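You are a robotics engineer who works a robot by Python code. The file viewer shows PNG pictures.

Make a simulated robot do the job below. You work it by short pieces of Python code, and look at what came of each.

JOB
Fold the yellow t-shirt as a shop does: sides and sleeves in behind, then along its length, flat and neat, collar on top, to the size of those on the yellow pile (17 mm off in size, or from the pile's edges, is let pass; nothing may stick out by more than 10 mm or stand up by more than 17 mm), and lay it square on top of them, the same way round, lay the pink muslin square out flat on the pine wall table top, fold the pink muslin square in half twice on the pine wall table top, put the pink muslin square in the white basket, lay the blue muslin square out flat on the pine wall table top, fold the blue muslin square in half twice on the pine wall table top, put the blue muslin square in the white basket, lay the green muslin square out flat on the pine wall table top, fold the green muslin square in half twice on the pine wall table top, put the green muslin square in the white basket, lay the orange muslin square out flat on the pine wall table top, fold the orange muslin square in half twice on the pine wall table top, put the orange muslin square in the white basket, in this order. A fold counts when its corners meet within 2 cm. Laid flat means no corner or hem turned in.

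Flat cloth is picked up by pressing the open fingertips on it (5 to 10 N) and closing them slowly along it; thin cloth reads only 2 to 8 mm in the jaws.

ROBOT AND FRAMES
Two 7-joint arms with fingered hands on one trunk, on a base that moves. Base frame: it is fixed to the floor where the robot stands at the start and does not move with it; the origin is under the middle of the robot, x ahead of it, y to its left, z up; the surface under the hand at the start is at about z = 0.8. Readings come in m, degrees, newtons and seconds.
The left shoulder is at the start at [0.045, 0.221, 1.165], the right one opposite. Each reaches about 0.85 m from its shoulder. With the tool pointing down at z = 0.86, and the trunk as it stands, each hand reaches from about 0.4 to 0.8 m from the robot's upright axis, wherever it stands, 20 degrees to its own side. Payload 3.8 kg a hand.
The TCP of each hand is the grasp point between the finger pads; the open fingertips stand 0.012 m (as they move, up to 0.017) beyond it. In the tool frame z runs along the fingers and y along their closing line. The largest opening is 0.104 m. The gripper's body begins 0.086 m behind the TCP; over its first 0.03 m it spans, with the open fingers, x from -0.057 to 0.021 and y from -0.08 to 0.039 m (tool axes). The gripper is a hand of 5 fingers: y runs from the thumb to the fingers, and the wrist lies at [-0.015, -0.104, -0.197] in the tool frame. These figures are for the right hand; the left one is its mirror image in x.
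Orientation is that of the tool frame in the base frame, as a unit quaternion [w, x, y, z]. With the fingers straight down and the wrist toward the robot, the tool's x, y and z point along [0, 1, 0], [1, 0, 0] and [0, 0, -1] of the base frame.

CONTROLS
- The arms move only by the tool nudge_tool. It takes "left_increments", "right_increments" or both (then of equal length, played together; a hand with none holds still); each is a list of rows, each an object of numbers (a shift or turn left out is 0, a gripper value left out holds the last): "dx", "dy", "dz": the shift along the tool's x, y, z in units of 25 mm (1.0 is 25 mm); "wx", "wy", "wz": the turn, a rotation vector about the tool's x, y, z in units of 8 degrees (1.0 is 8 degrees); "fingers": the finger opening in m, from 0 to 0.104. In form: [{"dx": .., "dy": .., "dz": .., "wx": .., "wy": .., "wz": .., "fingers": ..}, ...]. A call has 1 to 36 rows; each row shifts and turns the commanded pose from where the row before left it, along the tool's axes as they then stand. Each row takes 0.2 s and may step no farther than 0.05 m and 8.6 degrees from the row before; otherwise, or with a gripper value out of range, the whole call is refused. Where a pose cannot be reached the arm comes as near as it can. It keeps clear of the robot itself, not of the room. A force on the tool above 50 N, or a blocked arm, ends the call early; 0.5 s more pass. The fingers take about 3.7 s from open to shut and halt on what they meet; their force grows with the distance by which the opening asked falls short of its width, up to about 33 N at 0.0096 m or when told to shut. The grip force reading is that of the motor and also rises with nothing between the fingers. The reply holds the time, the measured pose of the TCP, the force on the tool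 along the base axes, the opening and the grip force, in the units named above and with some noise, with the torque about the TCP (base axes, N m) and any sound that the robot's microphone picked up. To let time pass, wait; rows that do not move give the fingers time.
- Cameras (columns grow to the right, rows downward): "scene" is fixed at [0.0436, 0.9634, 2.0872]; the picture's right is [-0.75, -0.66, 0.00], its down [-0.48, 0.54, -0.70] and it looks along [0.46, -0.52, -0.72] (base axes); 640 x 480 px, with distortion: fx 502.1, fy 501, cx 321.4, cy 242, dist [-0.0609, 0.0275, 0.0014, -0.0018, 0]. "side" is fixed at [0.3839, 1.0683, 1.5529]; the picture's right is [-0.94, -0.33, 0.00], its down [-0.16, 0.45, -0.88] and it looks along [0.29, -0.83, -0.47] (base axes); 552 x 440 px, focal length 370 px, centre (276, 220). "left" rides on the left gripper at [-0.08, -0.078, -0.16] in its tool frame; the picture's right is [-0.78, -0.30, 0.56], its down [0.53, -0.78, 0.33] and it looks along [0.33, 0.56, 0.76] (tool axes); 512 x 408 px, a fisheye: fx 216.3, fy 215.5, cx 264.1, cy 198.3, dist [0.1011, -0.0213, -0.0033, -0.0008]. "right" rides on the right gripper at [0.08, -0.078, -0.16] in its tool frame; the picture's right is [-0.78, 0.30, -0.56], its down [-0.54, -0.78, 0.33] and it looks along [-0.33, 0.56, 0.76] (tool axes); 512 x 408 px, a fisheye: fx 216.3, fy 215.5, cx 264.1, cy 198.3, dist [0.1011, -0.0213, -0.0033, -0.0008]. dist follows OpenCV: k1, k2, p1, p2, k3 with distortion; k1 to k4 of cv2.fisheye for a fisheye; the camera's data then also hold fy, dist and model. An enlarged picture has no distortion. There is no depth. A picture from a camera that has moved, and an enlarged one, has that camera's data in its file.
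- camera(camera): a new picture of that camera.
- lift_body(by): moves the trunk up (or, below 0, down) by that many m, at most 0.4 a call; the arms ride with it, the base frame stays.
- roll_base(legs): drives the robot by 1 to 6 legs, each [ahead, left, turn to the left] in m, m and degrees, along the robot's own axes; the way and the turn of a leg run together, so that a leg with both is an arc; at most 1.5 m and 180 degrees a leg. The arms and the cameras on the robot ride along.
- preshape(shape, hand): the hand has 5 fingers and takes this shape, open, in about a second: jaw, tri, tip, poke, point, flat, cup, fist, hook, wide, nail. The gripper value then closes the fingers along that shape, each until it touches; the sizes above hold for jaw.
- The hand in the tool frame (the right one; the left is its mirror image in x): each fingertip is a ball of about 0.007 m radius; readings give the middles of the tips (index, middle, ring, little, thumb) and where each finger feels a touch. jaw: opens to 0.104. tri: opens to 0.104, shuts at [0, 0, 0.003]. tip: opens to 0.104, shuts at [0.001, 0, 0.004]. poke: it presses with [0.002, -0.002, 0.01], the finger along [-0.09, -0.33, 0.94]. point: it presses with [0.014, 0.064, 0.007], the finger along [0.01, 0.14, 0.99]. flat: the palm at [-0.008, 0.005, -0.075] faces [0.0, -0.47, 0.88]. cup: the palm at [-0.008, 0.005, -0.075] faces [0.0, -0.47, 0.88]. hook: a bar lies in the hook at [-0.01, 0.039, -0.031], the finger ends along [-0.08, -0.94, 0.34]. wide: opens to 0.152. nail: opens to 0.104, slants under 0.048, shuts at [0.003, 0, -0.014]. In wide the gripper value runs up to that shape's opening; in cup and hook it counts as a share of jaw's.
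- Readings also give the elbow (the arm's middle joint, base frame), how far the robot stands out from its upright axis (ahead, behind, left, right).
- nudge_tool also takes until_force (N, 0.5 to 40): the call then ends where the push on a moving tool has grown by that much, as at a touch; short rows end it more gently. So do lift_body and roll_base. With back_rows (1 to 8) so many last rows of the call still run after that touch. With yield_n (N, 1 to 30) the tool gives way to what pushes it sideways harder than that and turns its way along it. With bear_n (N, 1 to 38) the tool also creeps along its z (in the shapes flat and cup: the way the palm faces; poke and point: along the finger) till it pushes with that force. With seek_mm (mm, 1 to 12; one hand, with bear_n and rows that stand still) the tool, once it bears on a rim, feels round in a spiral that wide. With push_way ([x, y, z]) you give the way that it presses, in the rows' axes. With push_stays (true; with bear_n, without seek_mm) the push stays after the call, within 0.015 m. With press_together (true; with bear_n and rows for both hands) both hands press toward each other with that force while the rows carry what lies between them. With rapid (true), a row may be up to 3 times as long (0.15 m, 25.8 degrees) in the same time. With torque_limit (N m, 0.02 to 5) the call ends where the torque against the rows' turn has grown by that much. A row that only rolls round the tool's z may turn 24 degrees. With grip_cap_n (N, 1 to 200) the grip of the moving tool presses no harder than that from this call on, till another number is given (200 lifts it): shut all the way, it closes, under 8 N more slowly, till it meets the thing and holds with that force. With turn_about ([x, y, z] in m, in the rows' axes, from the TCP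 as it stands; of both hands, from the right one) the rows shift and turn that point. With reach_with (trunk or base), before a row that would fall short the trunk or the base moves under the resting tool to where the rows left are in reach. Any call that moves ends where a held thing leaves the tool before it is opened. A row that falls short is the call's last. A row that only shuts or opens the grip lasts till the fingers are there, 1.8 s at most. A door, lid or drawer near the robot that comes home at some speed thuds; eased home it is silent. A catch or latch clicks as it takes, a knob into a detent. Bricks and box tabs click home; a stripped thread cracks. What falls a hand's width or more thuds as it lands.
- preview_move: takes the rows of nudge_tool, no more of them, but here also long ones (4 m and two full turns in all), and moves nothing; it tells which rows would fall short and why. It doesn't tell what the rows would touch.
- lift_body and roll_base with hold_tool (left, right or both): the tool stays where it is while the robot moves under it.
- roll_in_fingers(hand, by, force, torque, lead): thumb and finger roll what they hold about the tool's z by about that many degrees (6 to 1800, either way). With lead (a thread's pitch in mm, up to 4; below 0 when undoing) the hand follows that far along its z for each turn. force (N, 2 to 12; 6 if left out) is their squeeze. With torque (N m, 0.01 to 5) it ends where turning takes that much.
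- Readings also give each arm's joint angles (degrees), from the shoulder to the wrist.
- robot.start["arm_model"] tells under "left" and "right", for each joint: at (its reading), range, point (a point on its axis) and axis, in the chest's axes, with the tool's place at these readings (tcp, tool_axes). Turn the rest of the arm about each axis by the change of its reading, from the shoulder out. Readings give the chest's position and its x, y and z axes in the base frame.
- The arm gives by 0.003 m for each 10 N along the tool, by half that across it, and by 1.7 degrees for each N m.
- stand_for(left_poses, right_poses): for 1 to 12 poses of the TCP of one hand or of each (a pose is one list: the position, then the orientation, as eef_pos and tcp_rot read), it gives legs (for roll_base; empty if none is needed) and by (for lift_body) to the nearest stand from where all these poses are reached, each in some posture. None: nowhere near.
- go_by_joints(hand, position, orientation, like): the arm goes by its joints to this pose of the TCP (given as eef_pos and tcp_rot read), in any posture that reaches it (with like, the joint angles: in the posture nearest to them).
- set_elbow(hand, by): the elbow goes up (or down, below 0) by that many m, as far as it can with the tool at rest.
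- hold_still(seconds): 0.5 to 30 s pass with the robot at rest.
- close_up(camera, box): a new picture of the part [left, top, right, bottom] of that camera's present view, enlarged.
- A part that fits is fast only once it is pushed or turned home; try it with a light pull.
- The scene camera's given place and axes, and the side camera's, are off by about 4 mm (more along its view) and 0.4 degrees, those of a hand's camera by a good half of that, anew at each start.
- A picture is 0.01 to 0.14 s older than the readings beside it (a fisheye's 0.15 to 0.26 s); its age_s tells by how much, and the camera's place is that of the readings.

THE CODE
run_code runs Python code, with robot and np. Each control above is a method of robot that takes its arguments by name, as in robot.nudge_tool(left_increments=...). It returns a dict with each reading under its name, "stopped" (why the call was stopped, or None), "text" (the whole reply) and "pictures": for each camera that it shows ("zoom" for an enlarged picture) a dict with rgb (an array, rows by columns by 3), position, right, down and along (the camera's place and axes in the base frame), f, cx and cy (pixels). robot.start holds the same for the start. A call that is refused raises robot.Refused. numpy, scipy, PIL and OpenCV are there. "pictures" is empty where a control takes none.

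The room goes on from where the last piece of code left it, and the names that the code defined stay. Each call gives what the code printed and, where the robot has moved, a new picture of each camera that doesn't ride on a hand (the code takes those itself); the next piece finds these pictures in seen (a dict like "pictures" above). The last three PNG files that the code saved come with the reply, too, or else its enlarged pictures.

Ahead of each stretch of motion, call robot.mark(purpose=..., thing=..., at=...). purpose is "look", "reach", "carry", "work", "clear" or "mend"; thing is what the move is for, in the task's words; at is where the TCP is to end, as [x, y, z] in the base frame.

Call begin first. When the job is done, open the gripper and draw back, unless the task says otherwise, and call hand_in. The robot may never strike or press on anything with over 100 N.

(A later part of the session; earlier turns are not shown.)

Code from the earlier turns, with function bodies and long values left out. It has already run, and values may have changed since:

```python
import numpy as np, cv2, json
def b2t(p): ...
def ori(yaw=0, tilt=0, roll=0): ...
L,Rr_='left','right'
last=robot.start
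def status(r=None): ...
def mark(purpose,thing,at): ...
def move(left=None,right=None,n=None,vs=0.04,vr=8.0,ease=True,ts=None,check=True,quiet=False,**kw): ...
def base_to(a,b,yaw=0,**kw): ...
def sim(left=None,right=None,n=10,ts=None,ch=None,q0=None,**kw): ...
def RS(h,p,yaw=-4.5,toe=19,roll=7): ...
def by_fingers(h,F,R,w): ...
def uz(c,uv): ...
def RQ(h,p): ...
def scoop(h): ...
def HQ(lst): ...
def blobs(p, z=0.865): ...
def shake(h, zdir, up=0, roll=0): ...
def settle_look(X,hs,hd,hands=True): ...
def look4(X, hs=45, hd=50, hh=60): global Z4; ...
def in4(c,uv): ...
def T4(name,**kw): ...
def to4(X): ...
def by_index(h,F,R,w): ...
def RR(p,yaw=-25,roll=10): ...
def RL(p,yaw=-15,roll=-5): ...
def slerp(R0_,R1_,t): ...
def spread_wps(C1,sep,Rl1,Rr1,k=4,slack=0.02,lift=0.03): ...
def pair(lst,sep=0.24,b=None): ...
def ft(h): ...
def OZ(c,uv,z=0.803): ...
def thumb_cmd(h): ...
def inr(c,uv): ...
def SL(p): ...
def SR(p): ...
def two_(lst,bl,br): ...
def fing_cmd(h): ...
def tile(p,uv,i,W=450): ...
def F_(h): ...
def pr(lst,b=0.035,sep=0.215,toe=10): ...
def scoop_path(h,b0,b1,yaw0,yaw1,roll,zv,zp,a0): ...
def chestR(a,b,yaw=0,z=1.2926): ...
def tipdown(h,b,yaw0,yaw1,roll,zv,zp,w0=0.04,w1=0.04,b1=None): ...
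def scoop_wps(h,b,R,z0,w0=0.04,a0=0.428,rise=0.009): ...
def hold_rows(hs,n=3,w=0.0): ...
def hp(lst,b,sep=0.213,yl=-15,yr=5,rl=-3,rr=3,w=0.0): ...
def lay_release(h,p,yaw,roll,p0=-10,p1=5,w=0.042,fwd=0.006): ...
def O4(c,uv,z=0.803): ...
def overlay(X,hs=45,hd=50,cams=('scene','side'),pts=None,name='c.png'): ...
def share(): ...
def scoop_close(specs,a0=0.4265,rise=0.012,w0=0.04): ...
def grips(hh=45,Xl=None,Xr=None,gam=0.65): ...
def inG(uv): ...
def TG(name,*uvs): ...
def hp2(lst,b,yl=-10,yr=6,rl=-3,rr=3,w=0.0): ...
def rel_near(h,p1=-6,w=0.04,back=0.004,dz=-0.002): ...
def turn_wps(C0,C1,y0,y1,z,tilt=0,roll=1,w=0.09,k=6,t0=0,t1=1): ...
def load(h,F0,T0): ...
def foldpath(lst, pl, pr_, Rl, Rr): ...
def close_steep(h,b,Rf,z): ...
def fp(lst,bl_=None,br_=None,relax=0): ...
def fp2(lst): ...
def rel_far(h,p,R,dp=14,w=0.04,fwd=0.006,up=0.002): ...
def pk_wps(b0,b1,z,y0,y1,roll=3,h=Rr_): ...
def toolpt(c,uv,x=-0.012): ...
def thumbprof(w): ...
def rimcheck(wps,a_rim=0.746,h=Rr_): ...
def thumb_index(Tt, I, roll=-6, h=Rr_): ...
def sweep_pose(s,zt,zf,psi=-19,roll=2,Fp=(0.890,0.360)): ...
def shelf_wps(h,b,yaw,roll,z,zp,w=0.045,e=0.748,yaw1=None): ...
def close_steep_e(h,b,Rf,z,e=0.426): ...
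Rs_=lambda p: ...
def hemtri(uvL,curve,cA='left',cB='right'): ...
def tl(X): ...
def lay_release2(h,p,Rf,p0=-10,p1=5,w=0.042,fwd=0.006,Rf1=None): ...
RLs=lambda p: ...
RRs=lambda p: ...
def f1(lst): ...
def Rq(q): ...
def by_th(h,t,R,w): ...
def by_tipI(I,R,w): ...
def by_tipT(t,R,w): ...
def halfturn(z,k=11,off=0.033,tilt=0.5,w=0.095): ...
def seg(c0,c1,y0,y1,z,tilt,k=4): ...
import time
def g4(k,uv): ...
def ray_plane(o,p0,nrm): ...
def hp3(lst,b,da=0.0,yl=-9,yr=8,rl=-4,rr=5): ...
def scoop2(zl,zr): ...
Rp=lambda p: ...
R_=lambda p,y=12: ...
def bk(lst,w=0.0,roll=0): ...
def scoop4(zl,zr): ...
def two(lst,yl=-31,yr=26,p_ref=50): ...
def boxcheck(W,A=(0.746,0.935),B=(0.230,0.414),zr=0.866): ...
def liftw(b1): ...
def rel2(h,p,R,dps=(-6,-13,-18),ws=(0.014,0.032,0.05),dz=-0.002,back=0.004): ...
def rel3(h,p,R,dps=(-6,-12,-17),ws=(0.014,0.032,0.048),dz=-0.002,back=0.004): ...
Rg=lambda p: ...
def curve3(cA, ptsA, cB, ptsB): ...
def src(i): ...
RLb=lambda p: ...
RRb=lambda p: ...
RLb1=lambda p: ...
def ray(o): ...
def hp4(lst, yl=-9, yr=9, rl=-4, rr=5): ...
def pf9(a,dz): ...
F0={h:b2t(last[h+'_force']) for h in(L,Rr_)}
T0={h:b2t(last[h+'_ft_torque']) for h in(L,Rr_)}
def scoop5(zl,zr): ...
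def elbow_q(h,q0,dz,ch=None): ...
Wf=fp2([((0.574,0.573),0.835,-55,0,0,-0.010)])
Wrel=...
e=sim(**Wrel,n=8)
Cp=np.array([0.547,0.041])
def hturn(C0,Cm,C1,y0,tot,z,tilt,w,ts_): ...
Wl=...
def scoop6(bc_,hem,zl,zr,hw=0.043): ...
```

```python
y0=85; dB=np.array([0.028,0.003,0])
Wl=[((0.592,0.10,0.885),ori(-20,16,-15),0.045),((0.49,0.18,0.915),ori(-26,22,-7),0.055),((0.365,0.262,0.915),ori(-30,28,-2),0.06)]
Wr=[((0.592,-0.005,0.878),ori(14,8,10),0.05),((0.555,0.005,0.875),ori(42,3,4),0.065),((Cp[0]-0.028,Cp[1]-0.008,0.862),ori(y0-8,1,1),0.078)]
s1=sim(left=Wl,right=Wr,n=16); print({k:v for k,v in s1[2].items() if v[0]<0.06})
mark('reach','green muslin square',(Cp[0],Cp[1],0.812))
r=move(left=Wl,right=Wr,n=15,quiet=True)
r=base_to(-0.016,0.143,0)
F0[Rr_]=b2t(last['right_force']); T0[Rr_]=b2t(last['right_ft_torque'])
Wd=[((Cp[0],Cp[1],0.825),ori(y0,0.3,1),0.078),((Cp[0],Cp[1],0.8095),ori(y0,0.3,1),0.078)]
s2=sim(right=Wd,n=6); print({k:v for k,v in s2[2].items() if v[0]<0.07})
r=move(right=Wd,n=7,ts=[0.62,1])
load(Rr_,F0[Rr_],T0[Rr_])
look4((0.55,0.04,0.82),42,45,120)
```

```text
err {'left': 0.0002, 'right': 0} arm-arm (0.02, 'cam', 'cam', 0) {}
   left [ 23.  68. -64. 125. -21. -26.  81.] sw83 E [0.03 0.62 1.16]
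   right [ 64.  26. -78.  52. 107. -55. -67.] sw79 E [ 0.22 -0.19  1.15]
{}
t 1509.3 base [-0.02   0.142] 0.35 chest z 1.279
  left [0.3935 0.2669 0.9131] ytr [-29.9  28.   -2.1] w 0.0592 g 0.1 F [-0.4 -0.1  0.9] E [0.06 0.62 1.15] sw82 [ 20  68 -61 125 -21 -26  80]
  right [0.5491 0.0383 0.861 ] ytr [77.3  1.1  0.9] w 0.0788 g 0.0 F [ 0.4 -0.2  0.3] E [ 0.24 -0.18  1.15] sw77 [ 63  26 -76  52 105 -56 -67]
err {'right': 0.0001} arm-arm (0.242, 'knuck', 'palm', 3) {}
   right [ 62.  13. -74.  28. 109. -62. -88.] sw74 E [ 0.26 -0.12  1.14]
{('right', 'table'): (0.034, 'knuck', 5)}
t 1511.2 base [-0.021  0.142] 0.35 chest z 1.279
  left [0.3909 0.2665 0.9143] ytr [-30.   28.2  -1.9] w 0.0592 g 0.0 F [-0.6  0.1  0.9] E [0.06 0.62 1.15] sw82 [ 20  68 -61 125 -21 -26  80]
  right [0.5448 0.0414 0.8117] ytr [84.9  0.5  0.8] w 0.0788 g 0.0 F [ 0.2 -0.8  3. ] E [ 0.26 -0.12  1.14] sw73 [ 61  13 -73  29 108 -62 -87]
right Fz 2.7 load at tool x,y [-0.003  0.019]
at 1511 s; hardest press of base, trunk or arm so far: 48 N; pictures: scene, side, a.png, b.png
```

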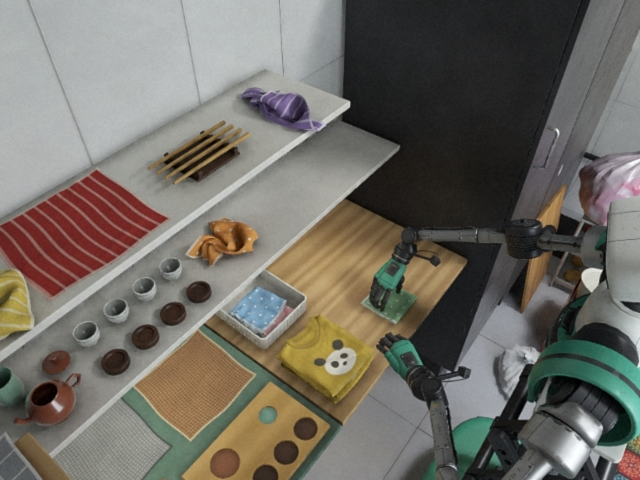

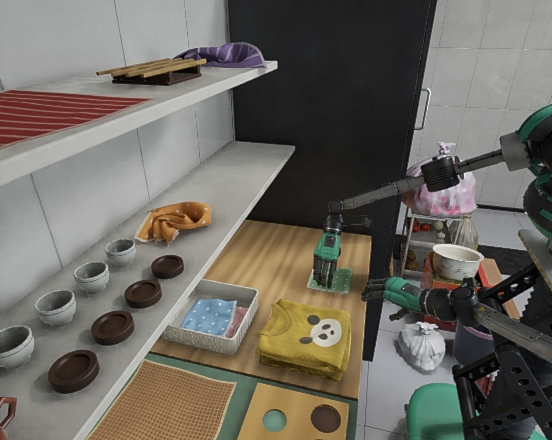

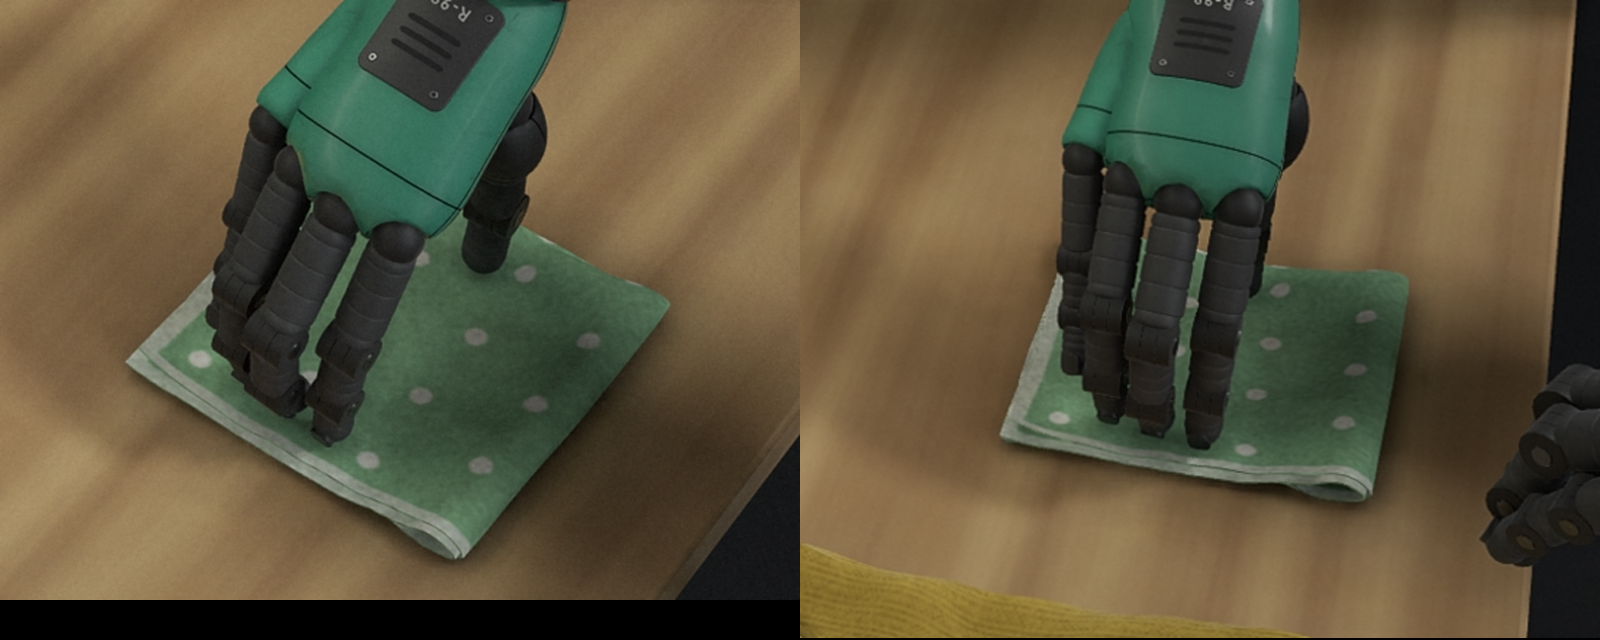

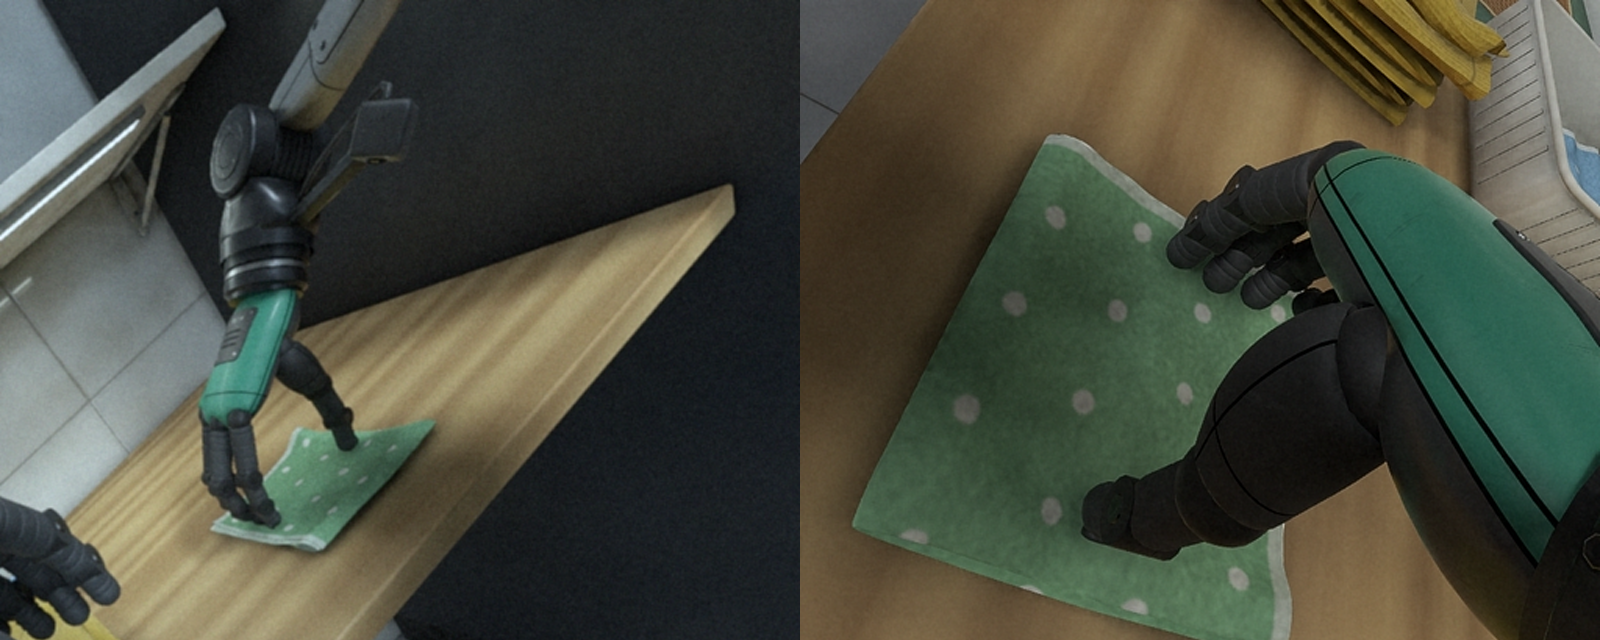

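```python
Cm,C1=(0.524,0.030),(0.512,0.04); zt=0.8076; tl_=0.35; wT=0.078
def turnseg(t0,t1,z0,z1,k0,k1,n=8):
    ts_=np.linspace(t0,t1,4)[1:]; out=[]
    for j,t in enumerate(ts_):
        s=(j+1)/3; out+=hturn(Cp,Cm,C1,y0,-179,z0+(z1-z0)*s,k0+(k1-k0)*s,wT,[t])
    return out
r=move(right=[((Cp[0],Cp[1],zt),ori(y0,tl_,1),wT)],n=2,quiet=True); fz,yy=load(Rr_,F0[Rr_],T0[Rr_])
mark('work','green muslin square',(C1[0],C1[1],0.81))
for t0,t1,ff in ((0,0.25,0.25),(0.25,0.5,0.3)):
    k1=tl_+np.clip(yy*fz*1.1,-0.6,0.6); z1=zt+np.clip((fz-8.5)*0.0003,-0.001,0.001)
    W=hturn(Cp,Cm,C1,y0,-179,z1,k1,wT,[t0+0.01])+turnseg(t0,t1,z1,z1,k1,k1+ff)
    r=move(right=W,n=9,ease=False,ts=[0.12,0.41,0.7,1],quiet=True); tl_,zt=k1+ff,z1
    fz,yy=load(Rr_,F0[Rr_],T0[Rr_]); print(tl_,zt,last['right_width'])
status()
look4((0.525,0.03,0.82),42,45,120)
```

```text
right Fz 9.8 load at tool x,y [-0.004  0.01 ]
right Fz 6.2 load at tool x,y [-0.006  0.031]
0.7106014343862764 0.80799 0.0777
right Fz 11.8 load at tool x,y [-0.003 -0.026]
1.2205388068628122 0.8073 0.0567
t 1516.5 base [-0.021  0.142] 0.35 chest z 1.278
  left [0.3905 0.2667 0.9145] ytr [-30.   28.2  -1.9] w 0.0592 g 0.1 F [-0.7  0.1  0.9] E [0.06 0.62 1.15] sw81 [ 20  68 -61 125 -21 -26  80]
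  right [0.5242 0.0284 0.813 ] ytr [-4.5  1.   0.5] w 0.0567 g 2.5 F [ 1.  -1.9 12.1] E [ 0.2  -0.21  1.11] sw71 [ 50  32 -77  83  19 -58  71]
at 1517 s; hardest press of base, trunk or arm so far: 48 N; pictures: scene, side, a.png, b.png
```

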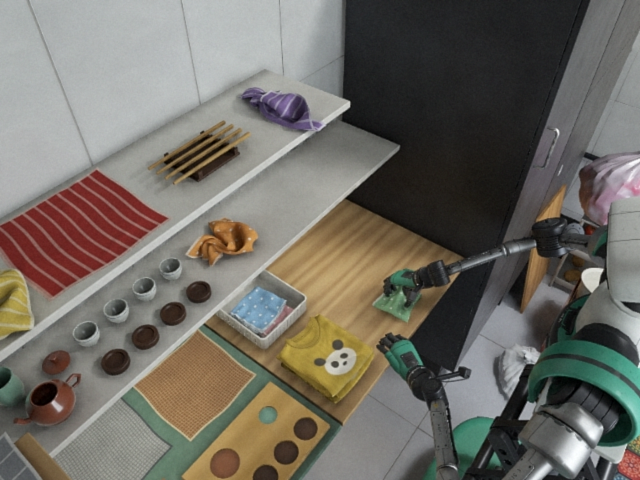

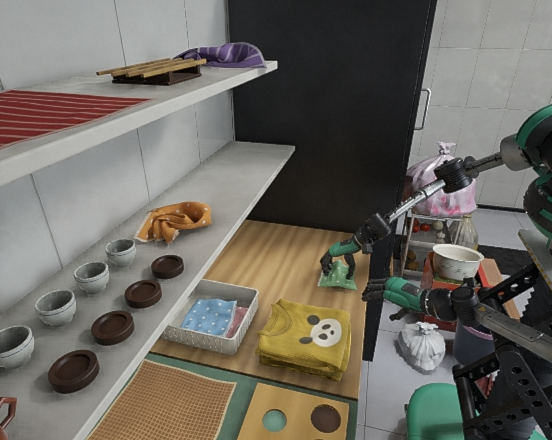

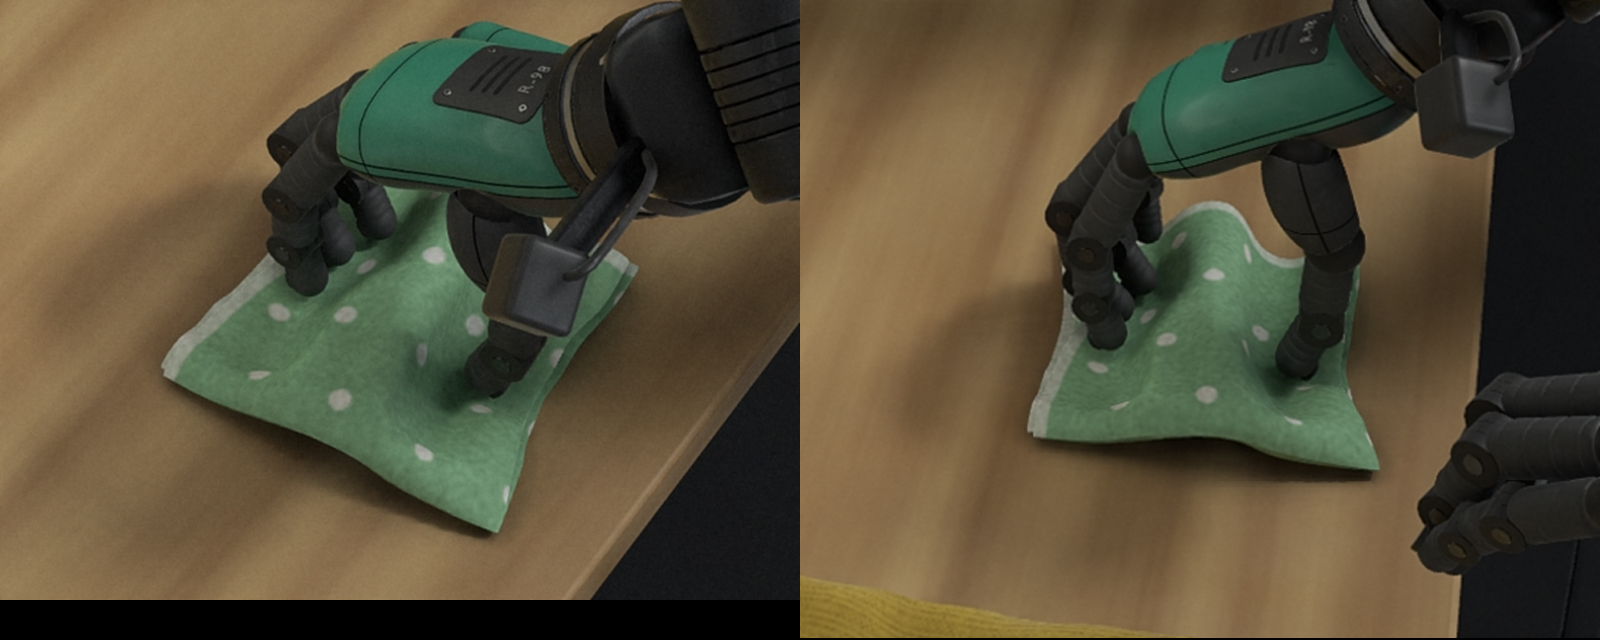

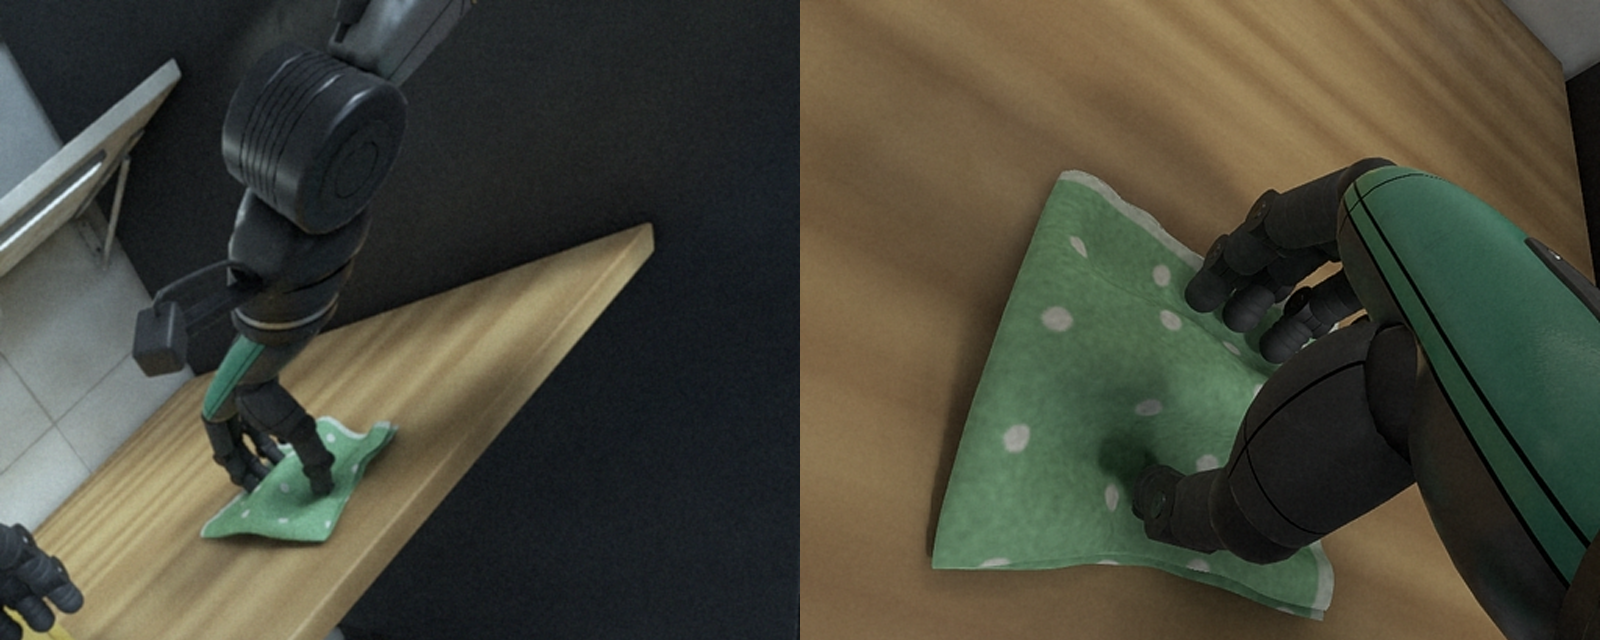

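```python
zt=0.8093; tl_=0.9
W=hturn(Cp,Cm,C1,y0,-179,zt,tl_,0.086,[0.5])
r=move(right=W+W,n=6,ease=False,ts=[0.34,1])
fz,yy=load(Rr_,F0[Rr_],T0[Rr_])
look4((0.525,0.03,0.82),42,45,120)
```

```text
t 1518.9 base [-0.021  0.142] 0.35 chest z 1.278
  left [0.391  0.2668 0.9142] ytr [-30.   28.2  -1.9] w 0.0592 g 0.0 F [-0.6 -0.1  0.8] E [0.06 0.62 1.15] sw81 [ 20  68 -61 125 -21 -26  80]
  right [0.5236 0.03   0.8131] ytr [-4.5  1.1  0.9] w 0.0791 g 2.1 F [ 1.2 -0.1  5.9] E [ 0.2  -0.21  1.11] sw71 [ 49  32 -77  83  19 -58  71]
right Fz 5.6 load at tool x,y [-0.002  0.018]
at 1519 s; hardest press of base, trunk or arm so far: 48 N; pictures: scene, side, a.png, b.png
```

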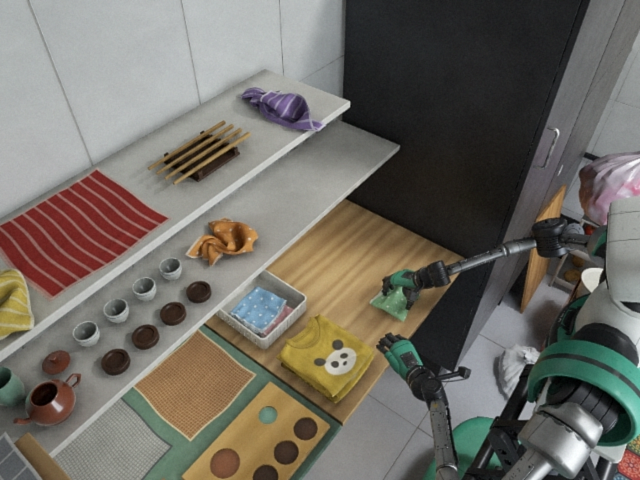

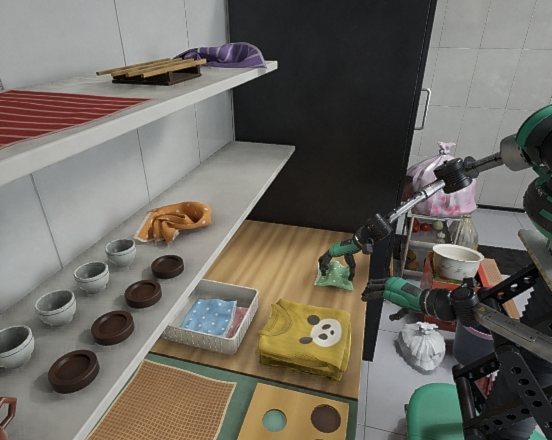

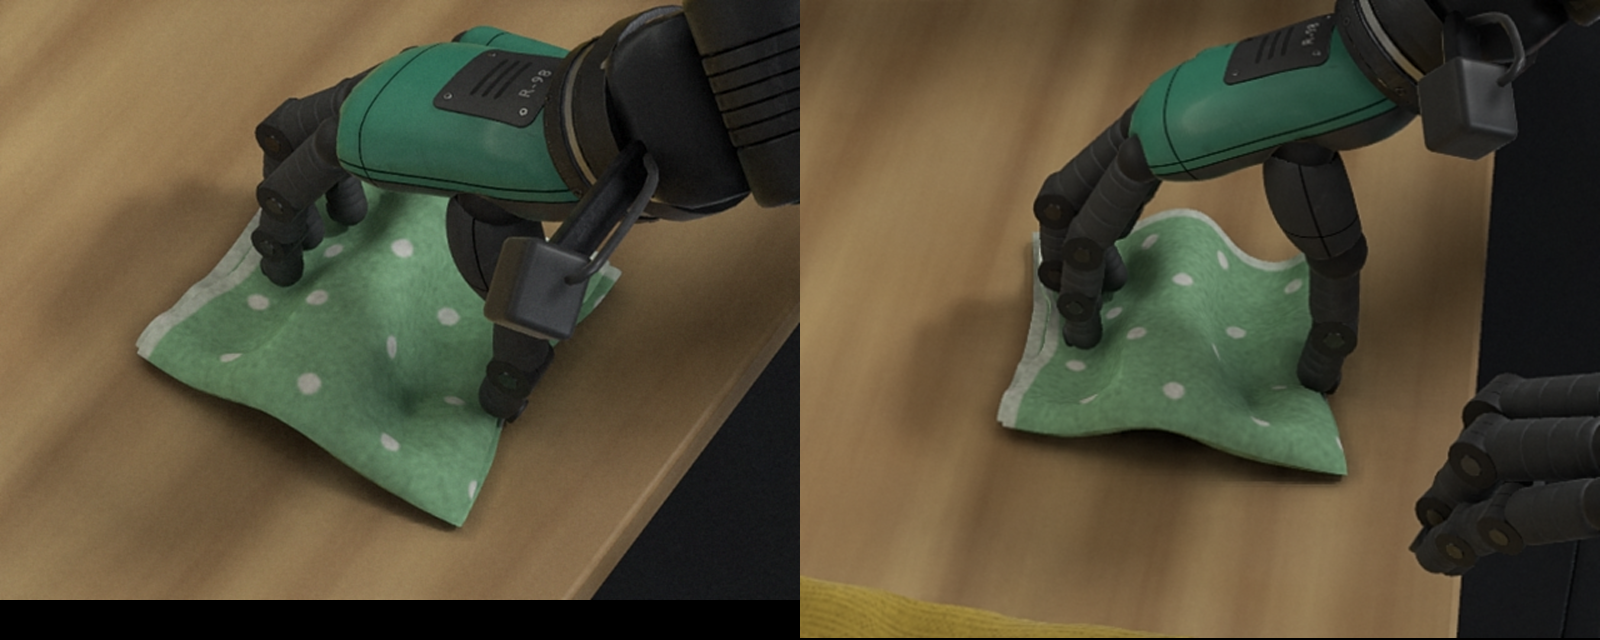

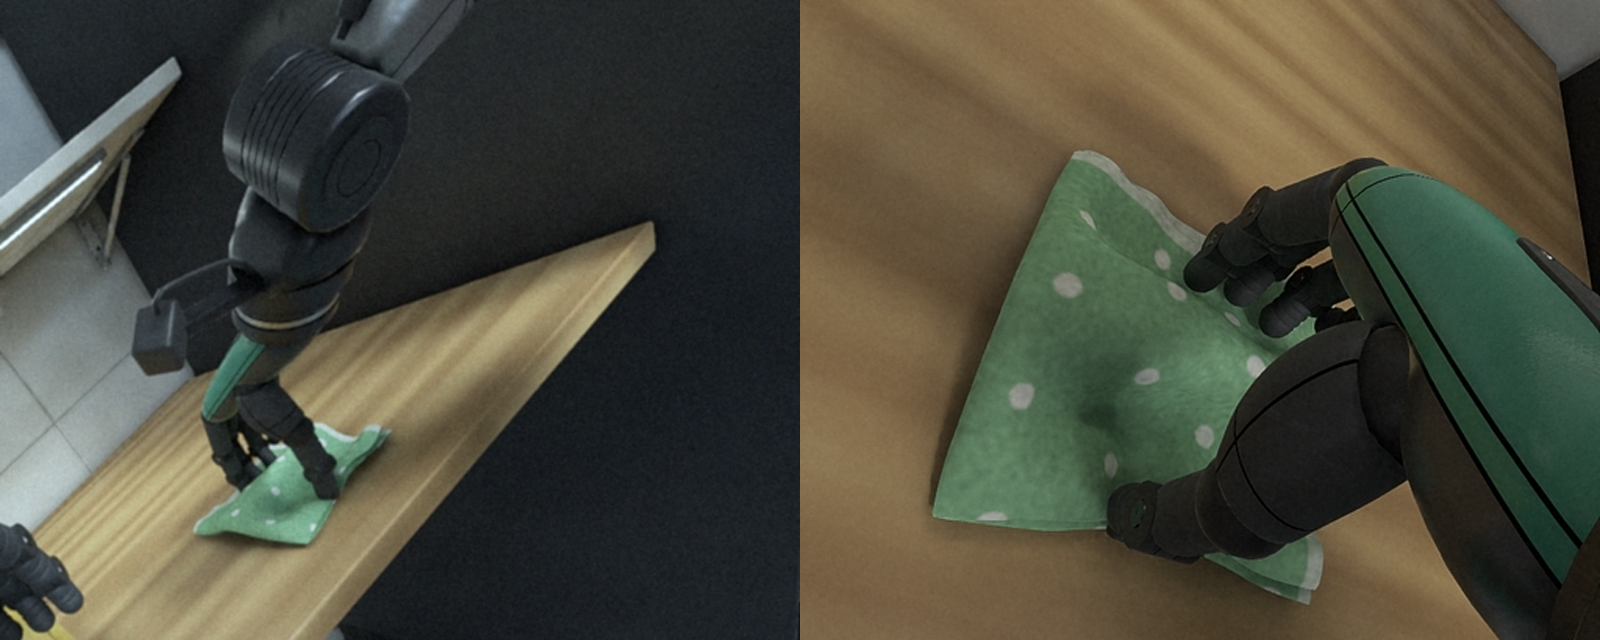

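```python
print(last['right_fingertips'])
W=hturn(Cp,Cm,C1,y0,-179,0.8090,1.2,0.082,[0.5])+hturn(Cp,Cm,C1,y0,-179,0.8085,1.9,0.097,[0.5])*2
r=move(right=W,n=7,ease=False,ts=[2/7,6/7,1])
fz,yy=load(Rr_,F0[Rr_],T0[Rr_]); print(last['right_fingertips'])
look4((0.525,0.03,0.82),42,45,120)
```

```text
[[0.0055, 0.0442, 0.0046], [-0.0109, 0.0481, 0.0042], [-0.0277, 0.0434, -0.0001], [-0.0421, 0.0455, -0.0131], [0.0002, -0.0411, 0.0035]]
t 1521.0 base [-0.021  0.142] 0.35 chest z 1.278
  left [0.3906 0.2667 0.9145] ytr [-30.   28.2  -1.9] w 0.0592 g 0.2 F [-0.7  0.1  0.8] E [0.06 0.62 1.15] sw81 [ 20  68 -61 125 -21 -26  80]
  right [0.5235 0.0304 0.8115] ytr [-4.5  1.9  1.2] w 0.0927 g 0.1 F [-0.7 -0.3  5.9] E [ 0.2  -0.21  1.1 ] sw71 [ 49  32 -77  83  18 -57  72]
right Fz 5.6 load at tool x,y [-0.007  0.025]
[[0.0057, 0.0551, 0.0036], [-0.0112, 0.0582, 0.0041], [-0.0279, 0.0561, 0.0016], [-0.0439, 0.0513, -0.0162], [-0.0002, -0.059, 0.0005]]
at 1521 s; hardest press of base, trunk or arm so far: 48 N; pictures: scene, side, a.png, b.png
```

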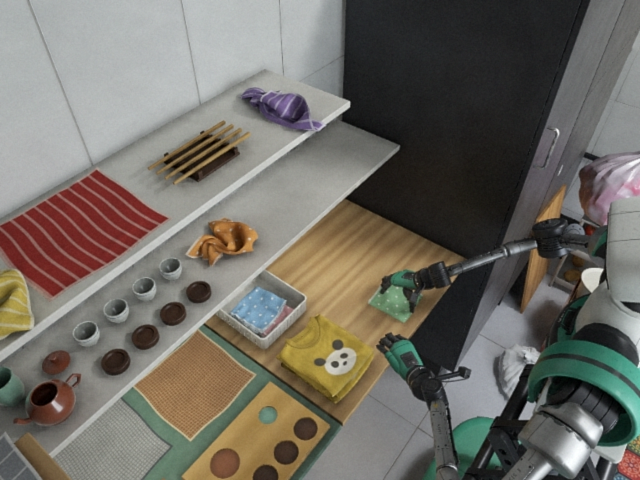

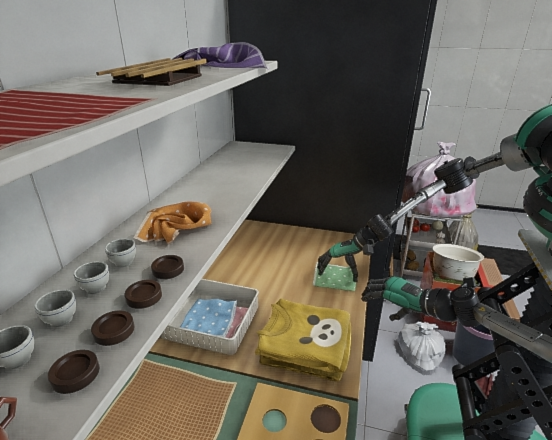

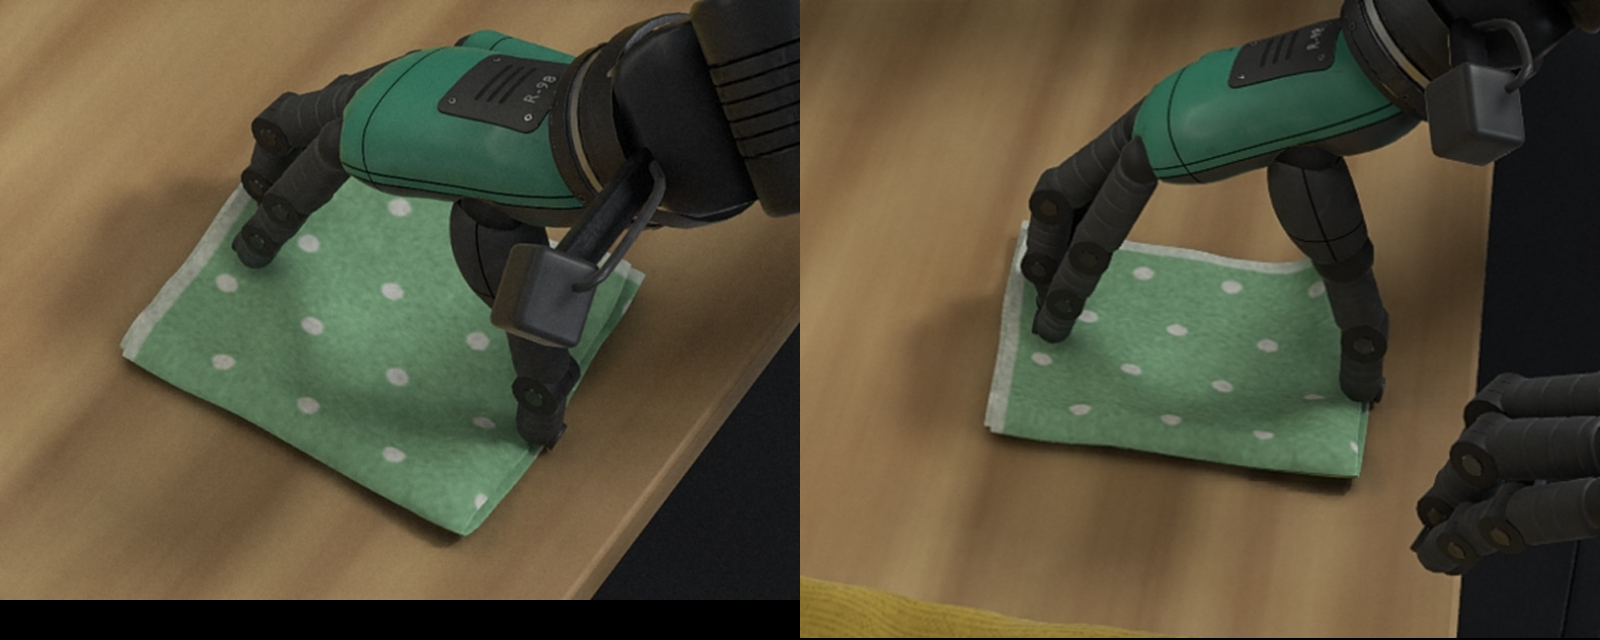

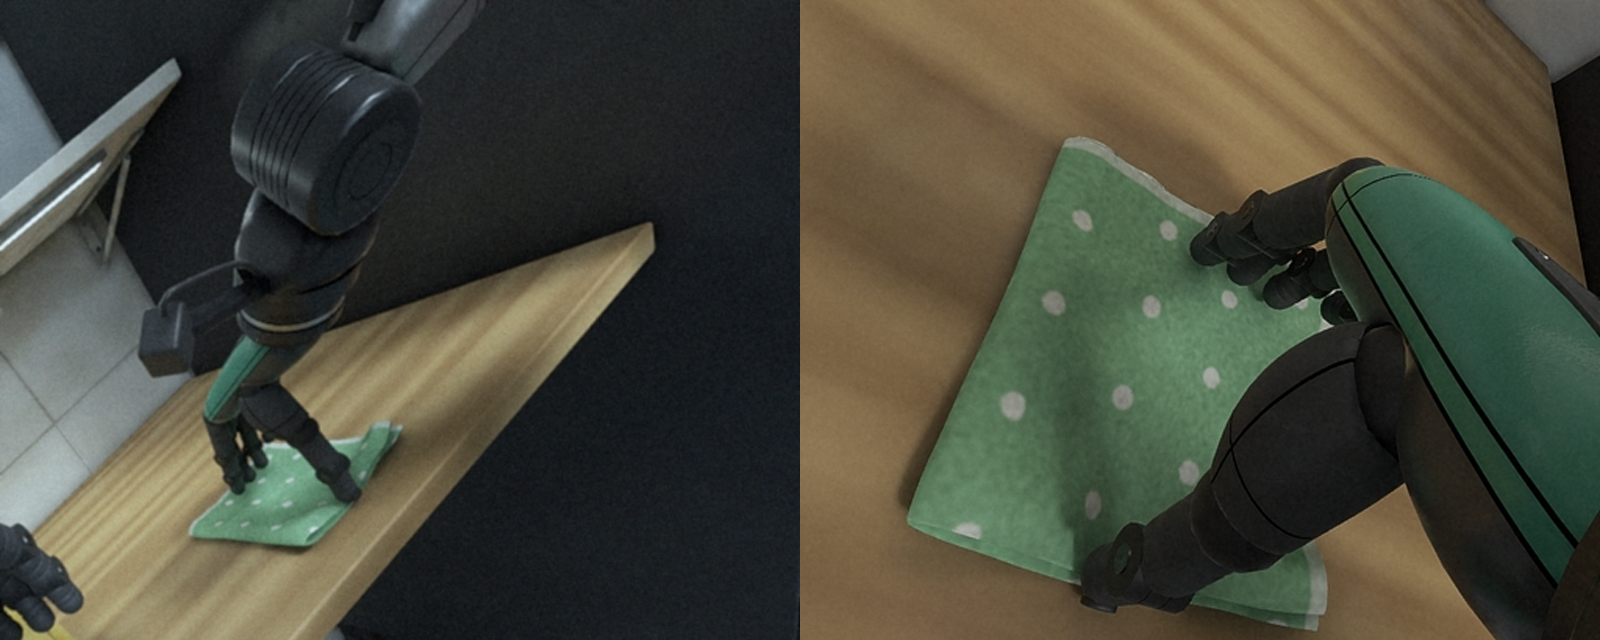

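```python
import inspect
status()
print(Cp,Cm,C1,y0)
```

```text
t 1521.0 base [-0.021  0.142] 0.35 chest z 1.278
  left [0.3906 0.2667 0.9145] ytr [-30.   28.2  -1.9] w 0.0592 g 0.2 F [-0.7  0.1  0.8] E [0.06 0.62 1.15] sw81 [ 20  68 -61 125 -21 -26  80]
  right [0.5235 0.0304 0.8115] ytr [-4.5  1.9  1.2] w 0.0927 g 0.1 F [-0.7 -0.3  5.9] E [ 0.2  -0.21  1.1 ] sw71 [ 49  32 -77  83  18 -57  72]
[0.547 0.041] (0.524, 0.03) (0.512, 0.04) 85
at 1521 s; hardest press of base, trunk or arm so far: 48 N; pictures: none, as the robot has not moved
```

```python
look4(np.array([0.535,0.035,0.805]),60,70,110)
import itertools
load(Rr_,F0[Rr_],T0[Rr_])
```

```text
right Fz 5.6 load at tool x,y [-0.007  0.025]
at 1521 s; hardest press of base, trunk or arm so far: 48 N; pictures: a.png, b.png
```

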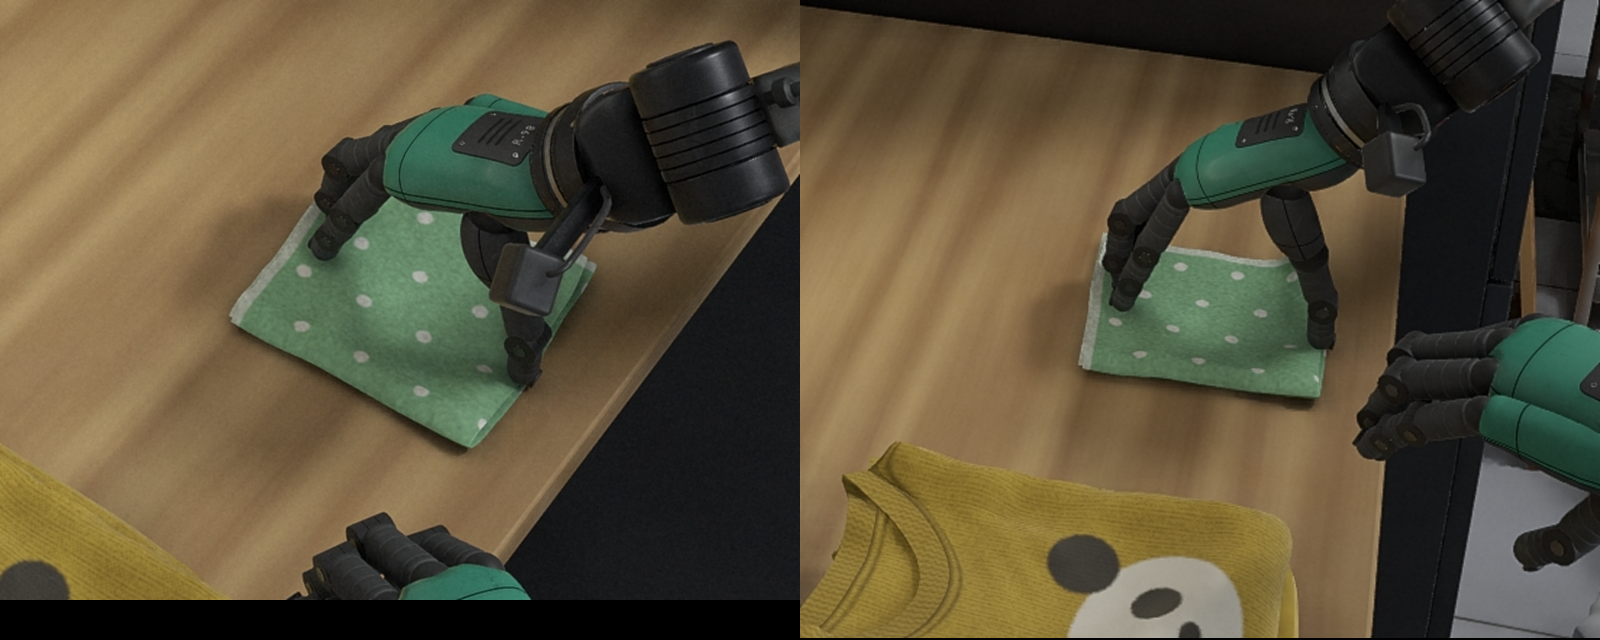

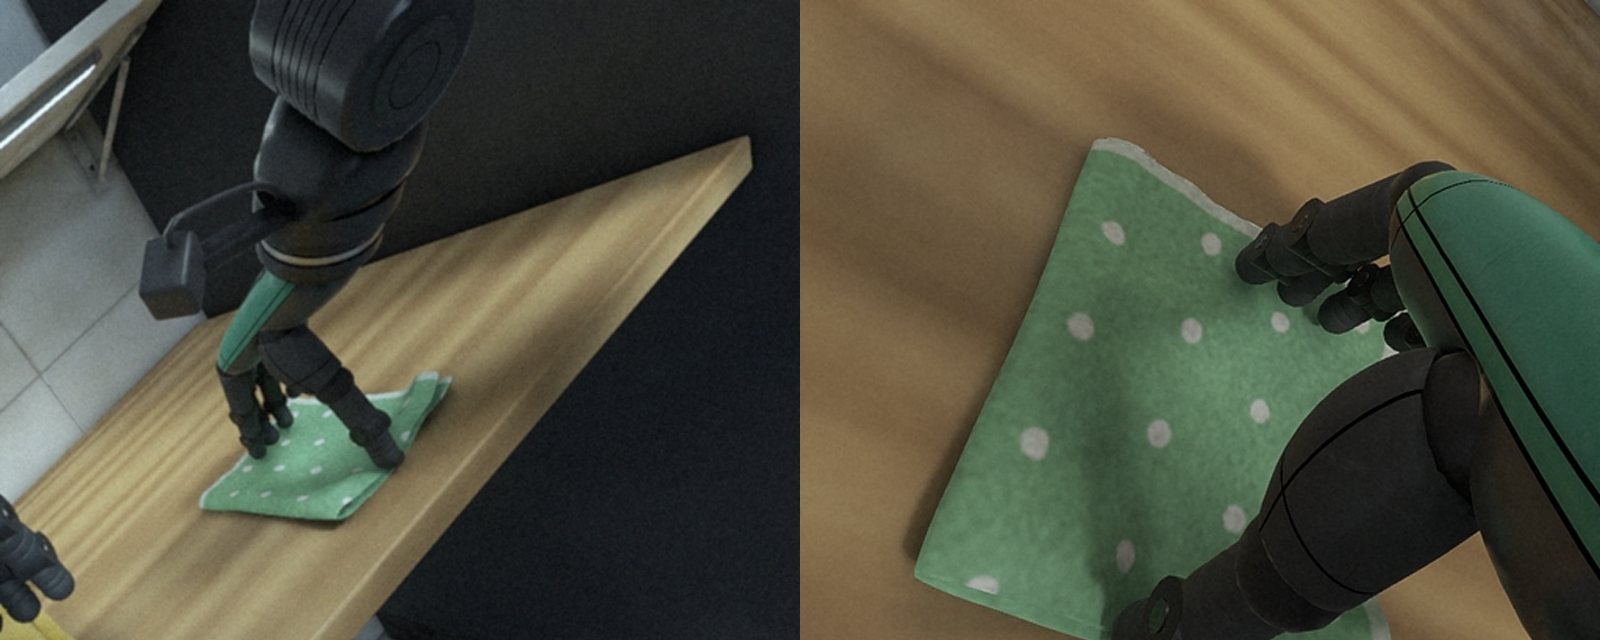

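```python
c1=O4('scene',(232,319),0.806); c2=O4('scene',(472,446),0.806); c3=O4('scene',(596,264),0.806)
d1=O4('side',(1079,366),0.806); d2=O4('side',(1322,397),0.806); d3=O4('side',(1103,234),0.806)
print(last['right_fingertips'])
zt=0.8085; tl_=2.05; wT=0.097
C1=(0.514,0.05)
mark('work','green muslin square',(C1[0],C1[1],0.81))
for t0,t1,ff in ((0.5,0.625,0.1),(0.625,0.75,0.05)):
    fz,yy=load(Rr_,F0[Rr_],T0[Rr_])
    k1=tl_+np.clip(yy*fz*1.1,-0.4,0.4); z1=zt+np.clip((fz-6.2)*0.0003,-0.0006,0.001)
    W=turnseg(t0,t1,z1,z1,k1,k1+ff)
    r=move(right=W,n=5,ease=False,quiet=True); tl_,zt=k1+ff,z1
    print(tl_,zt,last['right_width'])
fz,yy=load(Rr_,F0[Rr_],T0[Rr_])
status()
look4((0.525,0.03,0.81),42,45,110)
```

```text
scene (232, 319) [0.5941 0.0927 0.806 ]
scene (472, 446) [0.4642 0.0861 0.806 ]
scene (596, 264) [ 0.4716 -0.0437  0.806 ]
side (1079, 366) [0.596  0.0935 0.806 ]
side (1322, 397) [0.4621 0.0856 0.806 ]
side (1103, 234) [ 0.6043 -0.038   0.806 ]
[[0.0057, 0.0551, 0.0036], [-0.0112, 0.0582, 0.0041], [-0.0279, 0.0561, 0.0016], [-0.0439, 0.0513, -0.0162], [-0.0002, -0.059, 0.0005]]
right Fz 5.6 load at tool x,y [-0.007  0.025]
2.304057525570531 0.80832 0.0906
right Fz 6.9 load at tool x,y [-0.003 -0.04 ]
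2.052243741377035 0.8085300000000001 0.0892
right Fz 4.8 load at tool x,y [-0.006 -0.038]
t 1524.6 base [-0.021  0.142] 0.35 chest z 1.279
  left [0.3908 0.2668 0.9144] ytr [-30.   28.2  -1.9] w 0.0592 g 0.0 F [-0.7  0.1  0.8] E [0.06 0.62 1.15] sw82 [ 20  68 -61 125 -21 -26  80]
  right [0.5224 0.0332 0.8119] ytr [-48.8   1.8   1.1] w 0.0892 g 0.0 F [ 0.5 -1.1  5.1] E [ 0.21 -0.13  1.08] sw57 [ 47  15 -70  69   9 -87 104]
at 1531 s; hardest press of base, trunk or arm so far: 48 N; pictures: scene, side, a.png, b.png
```

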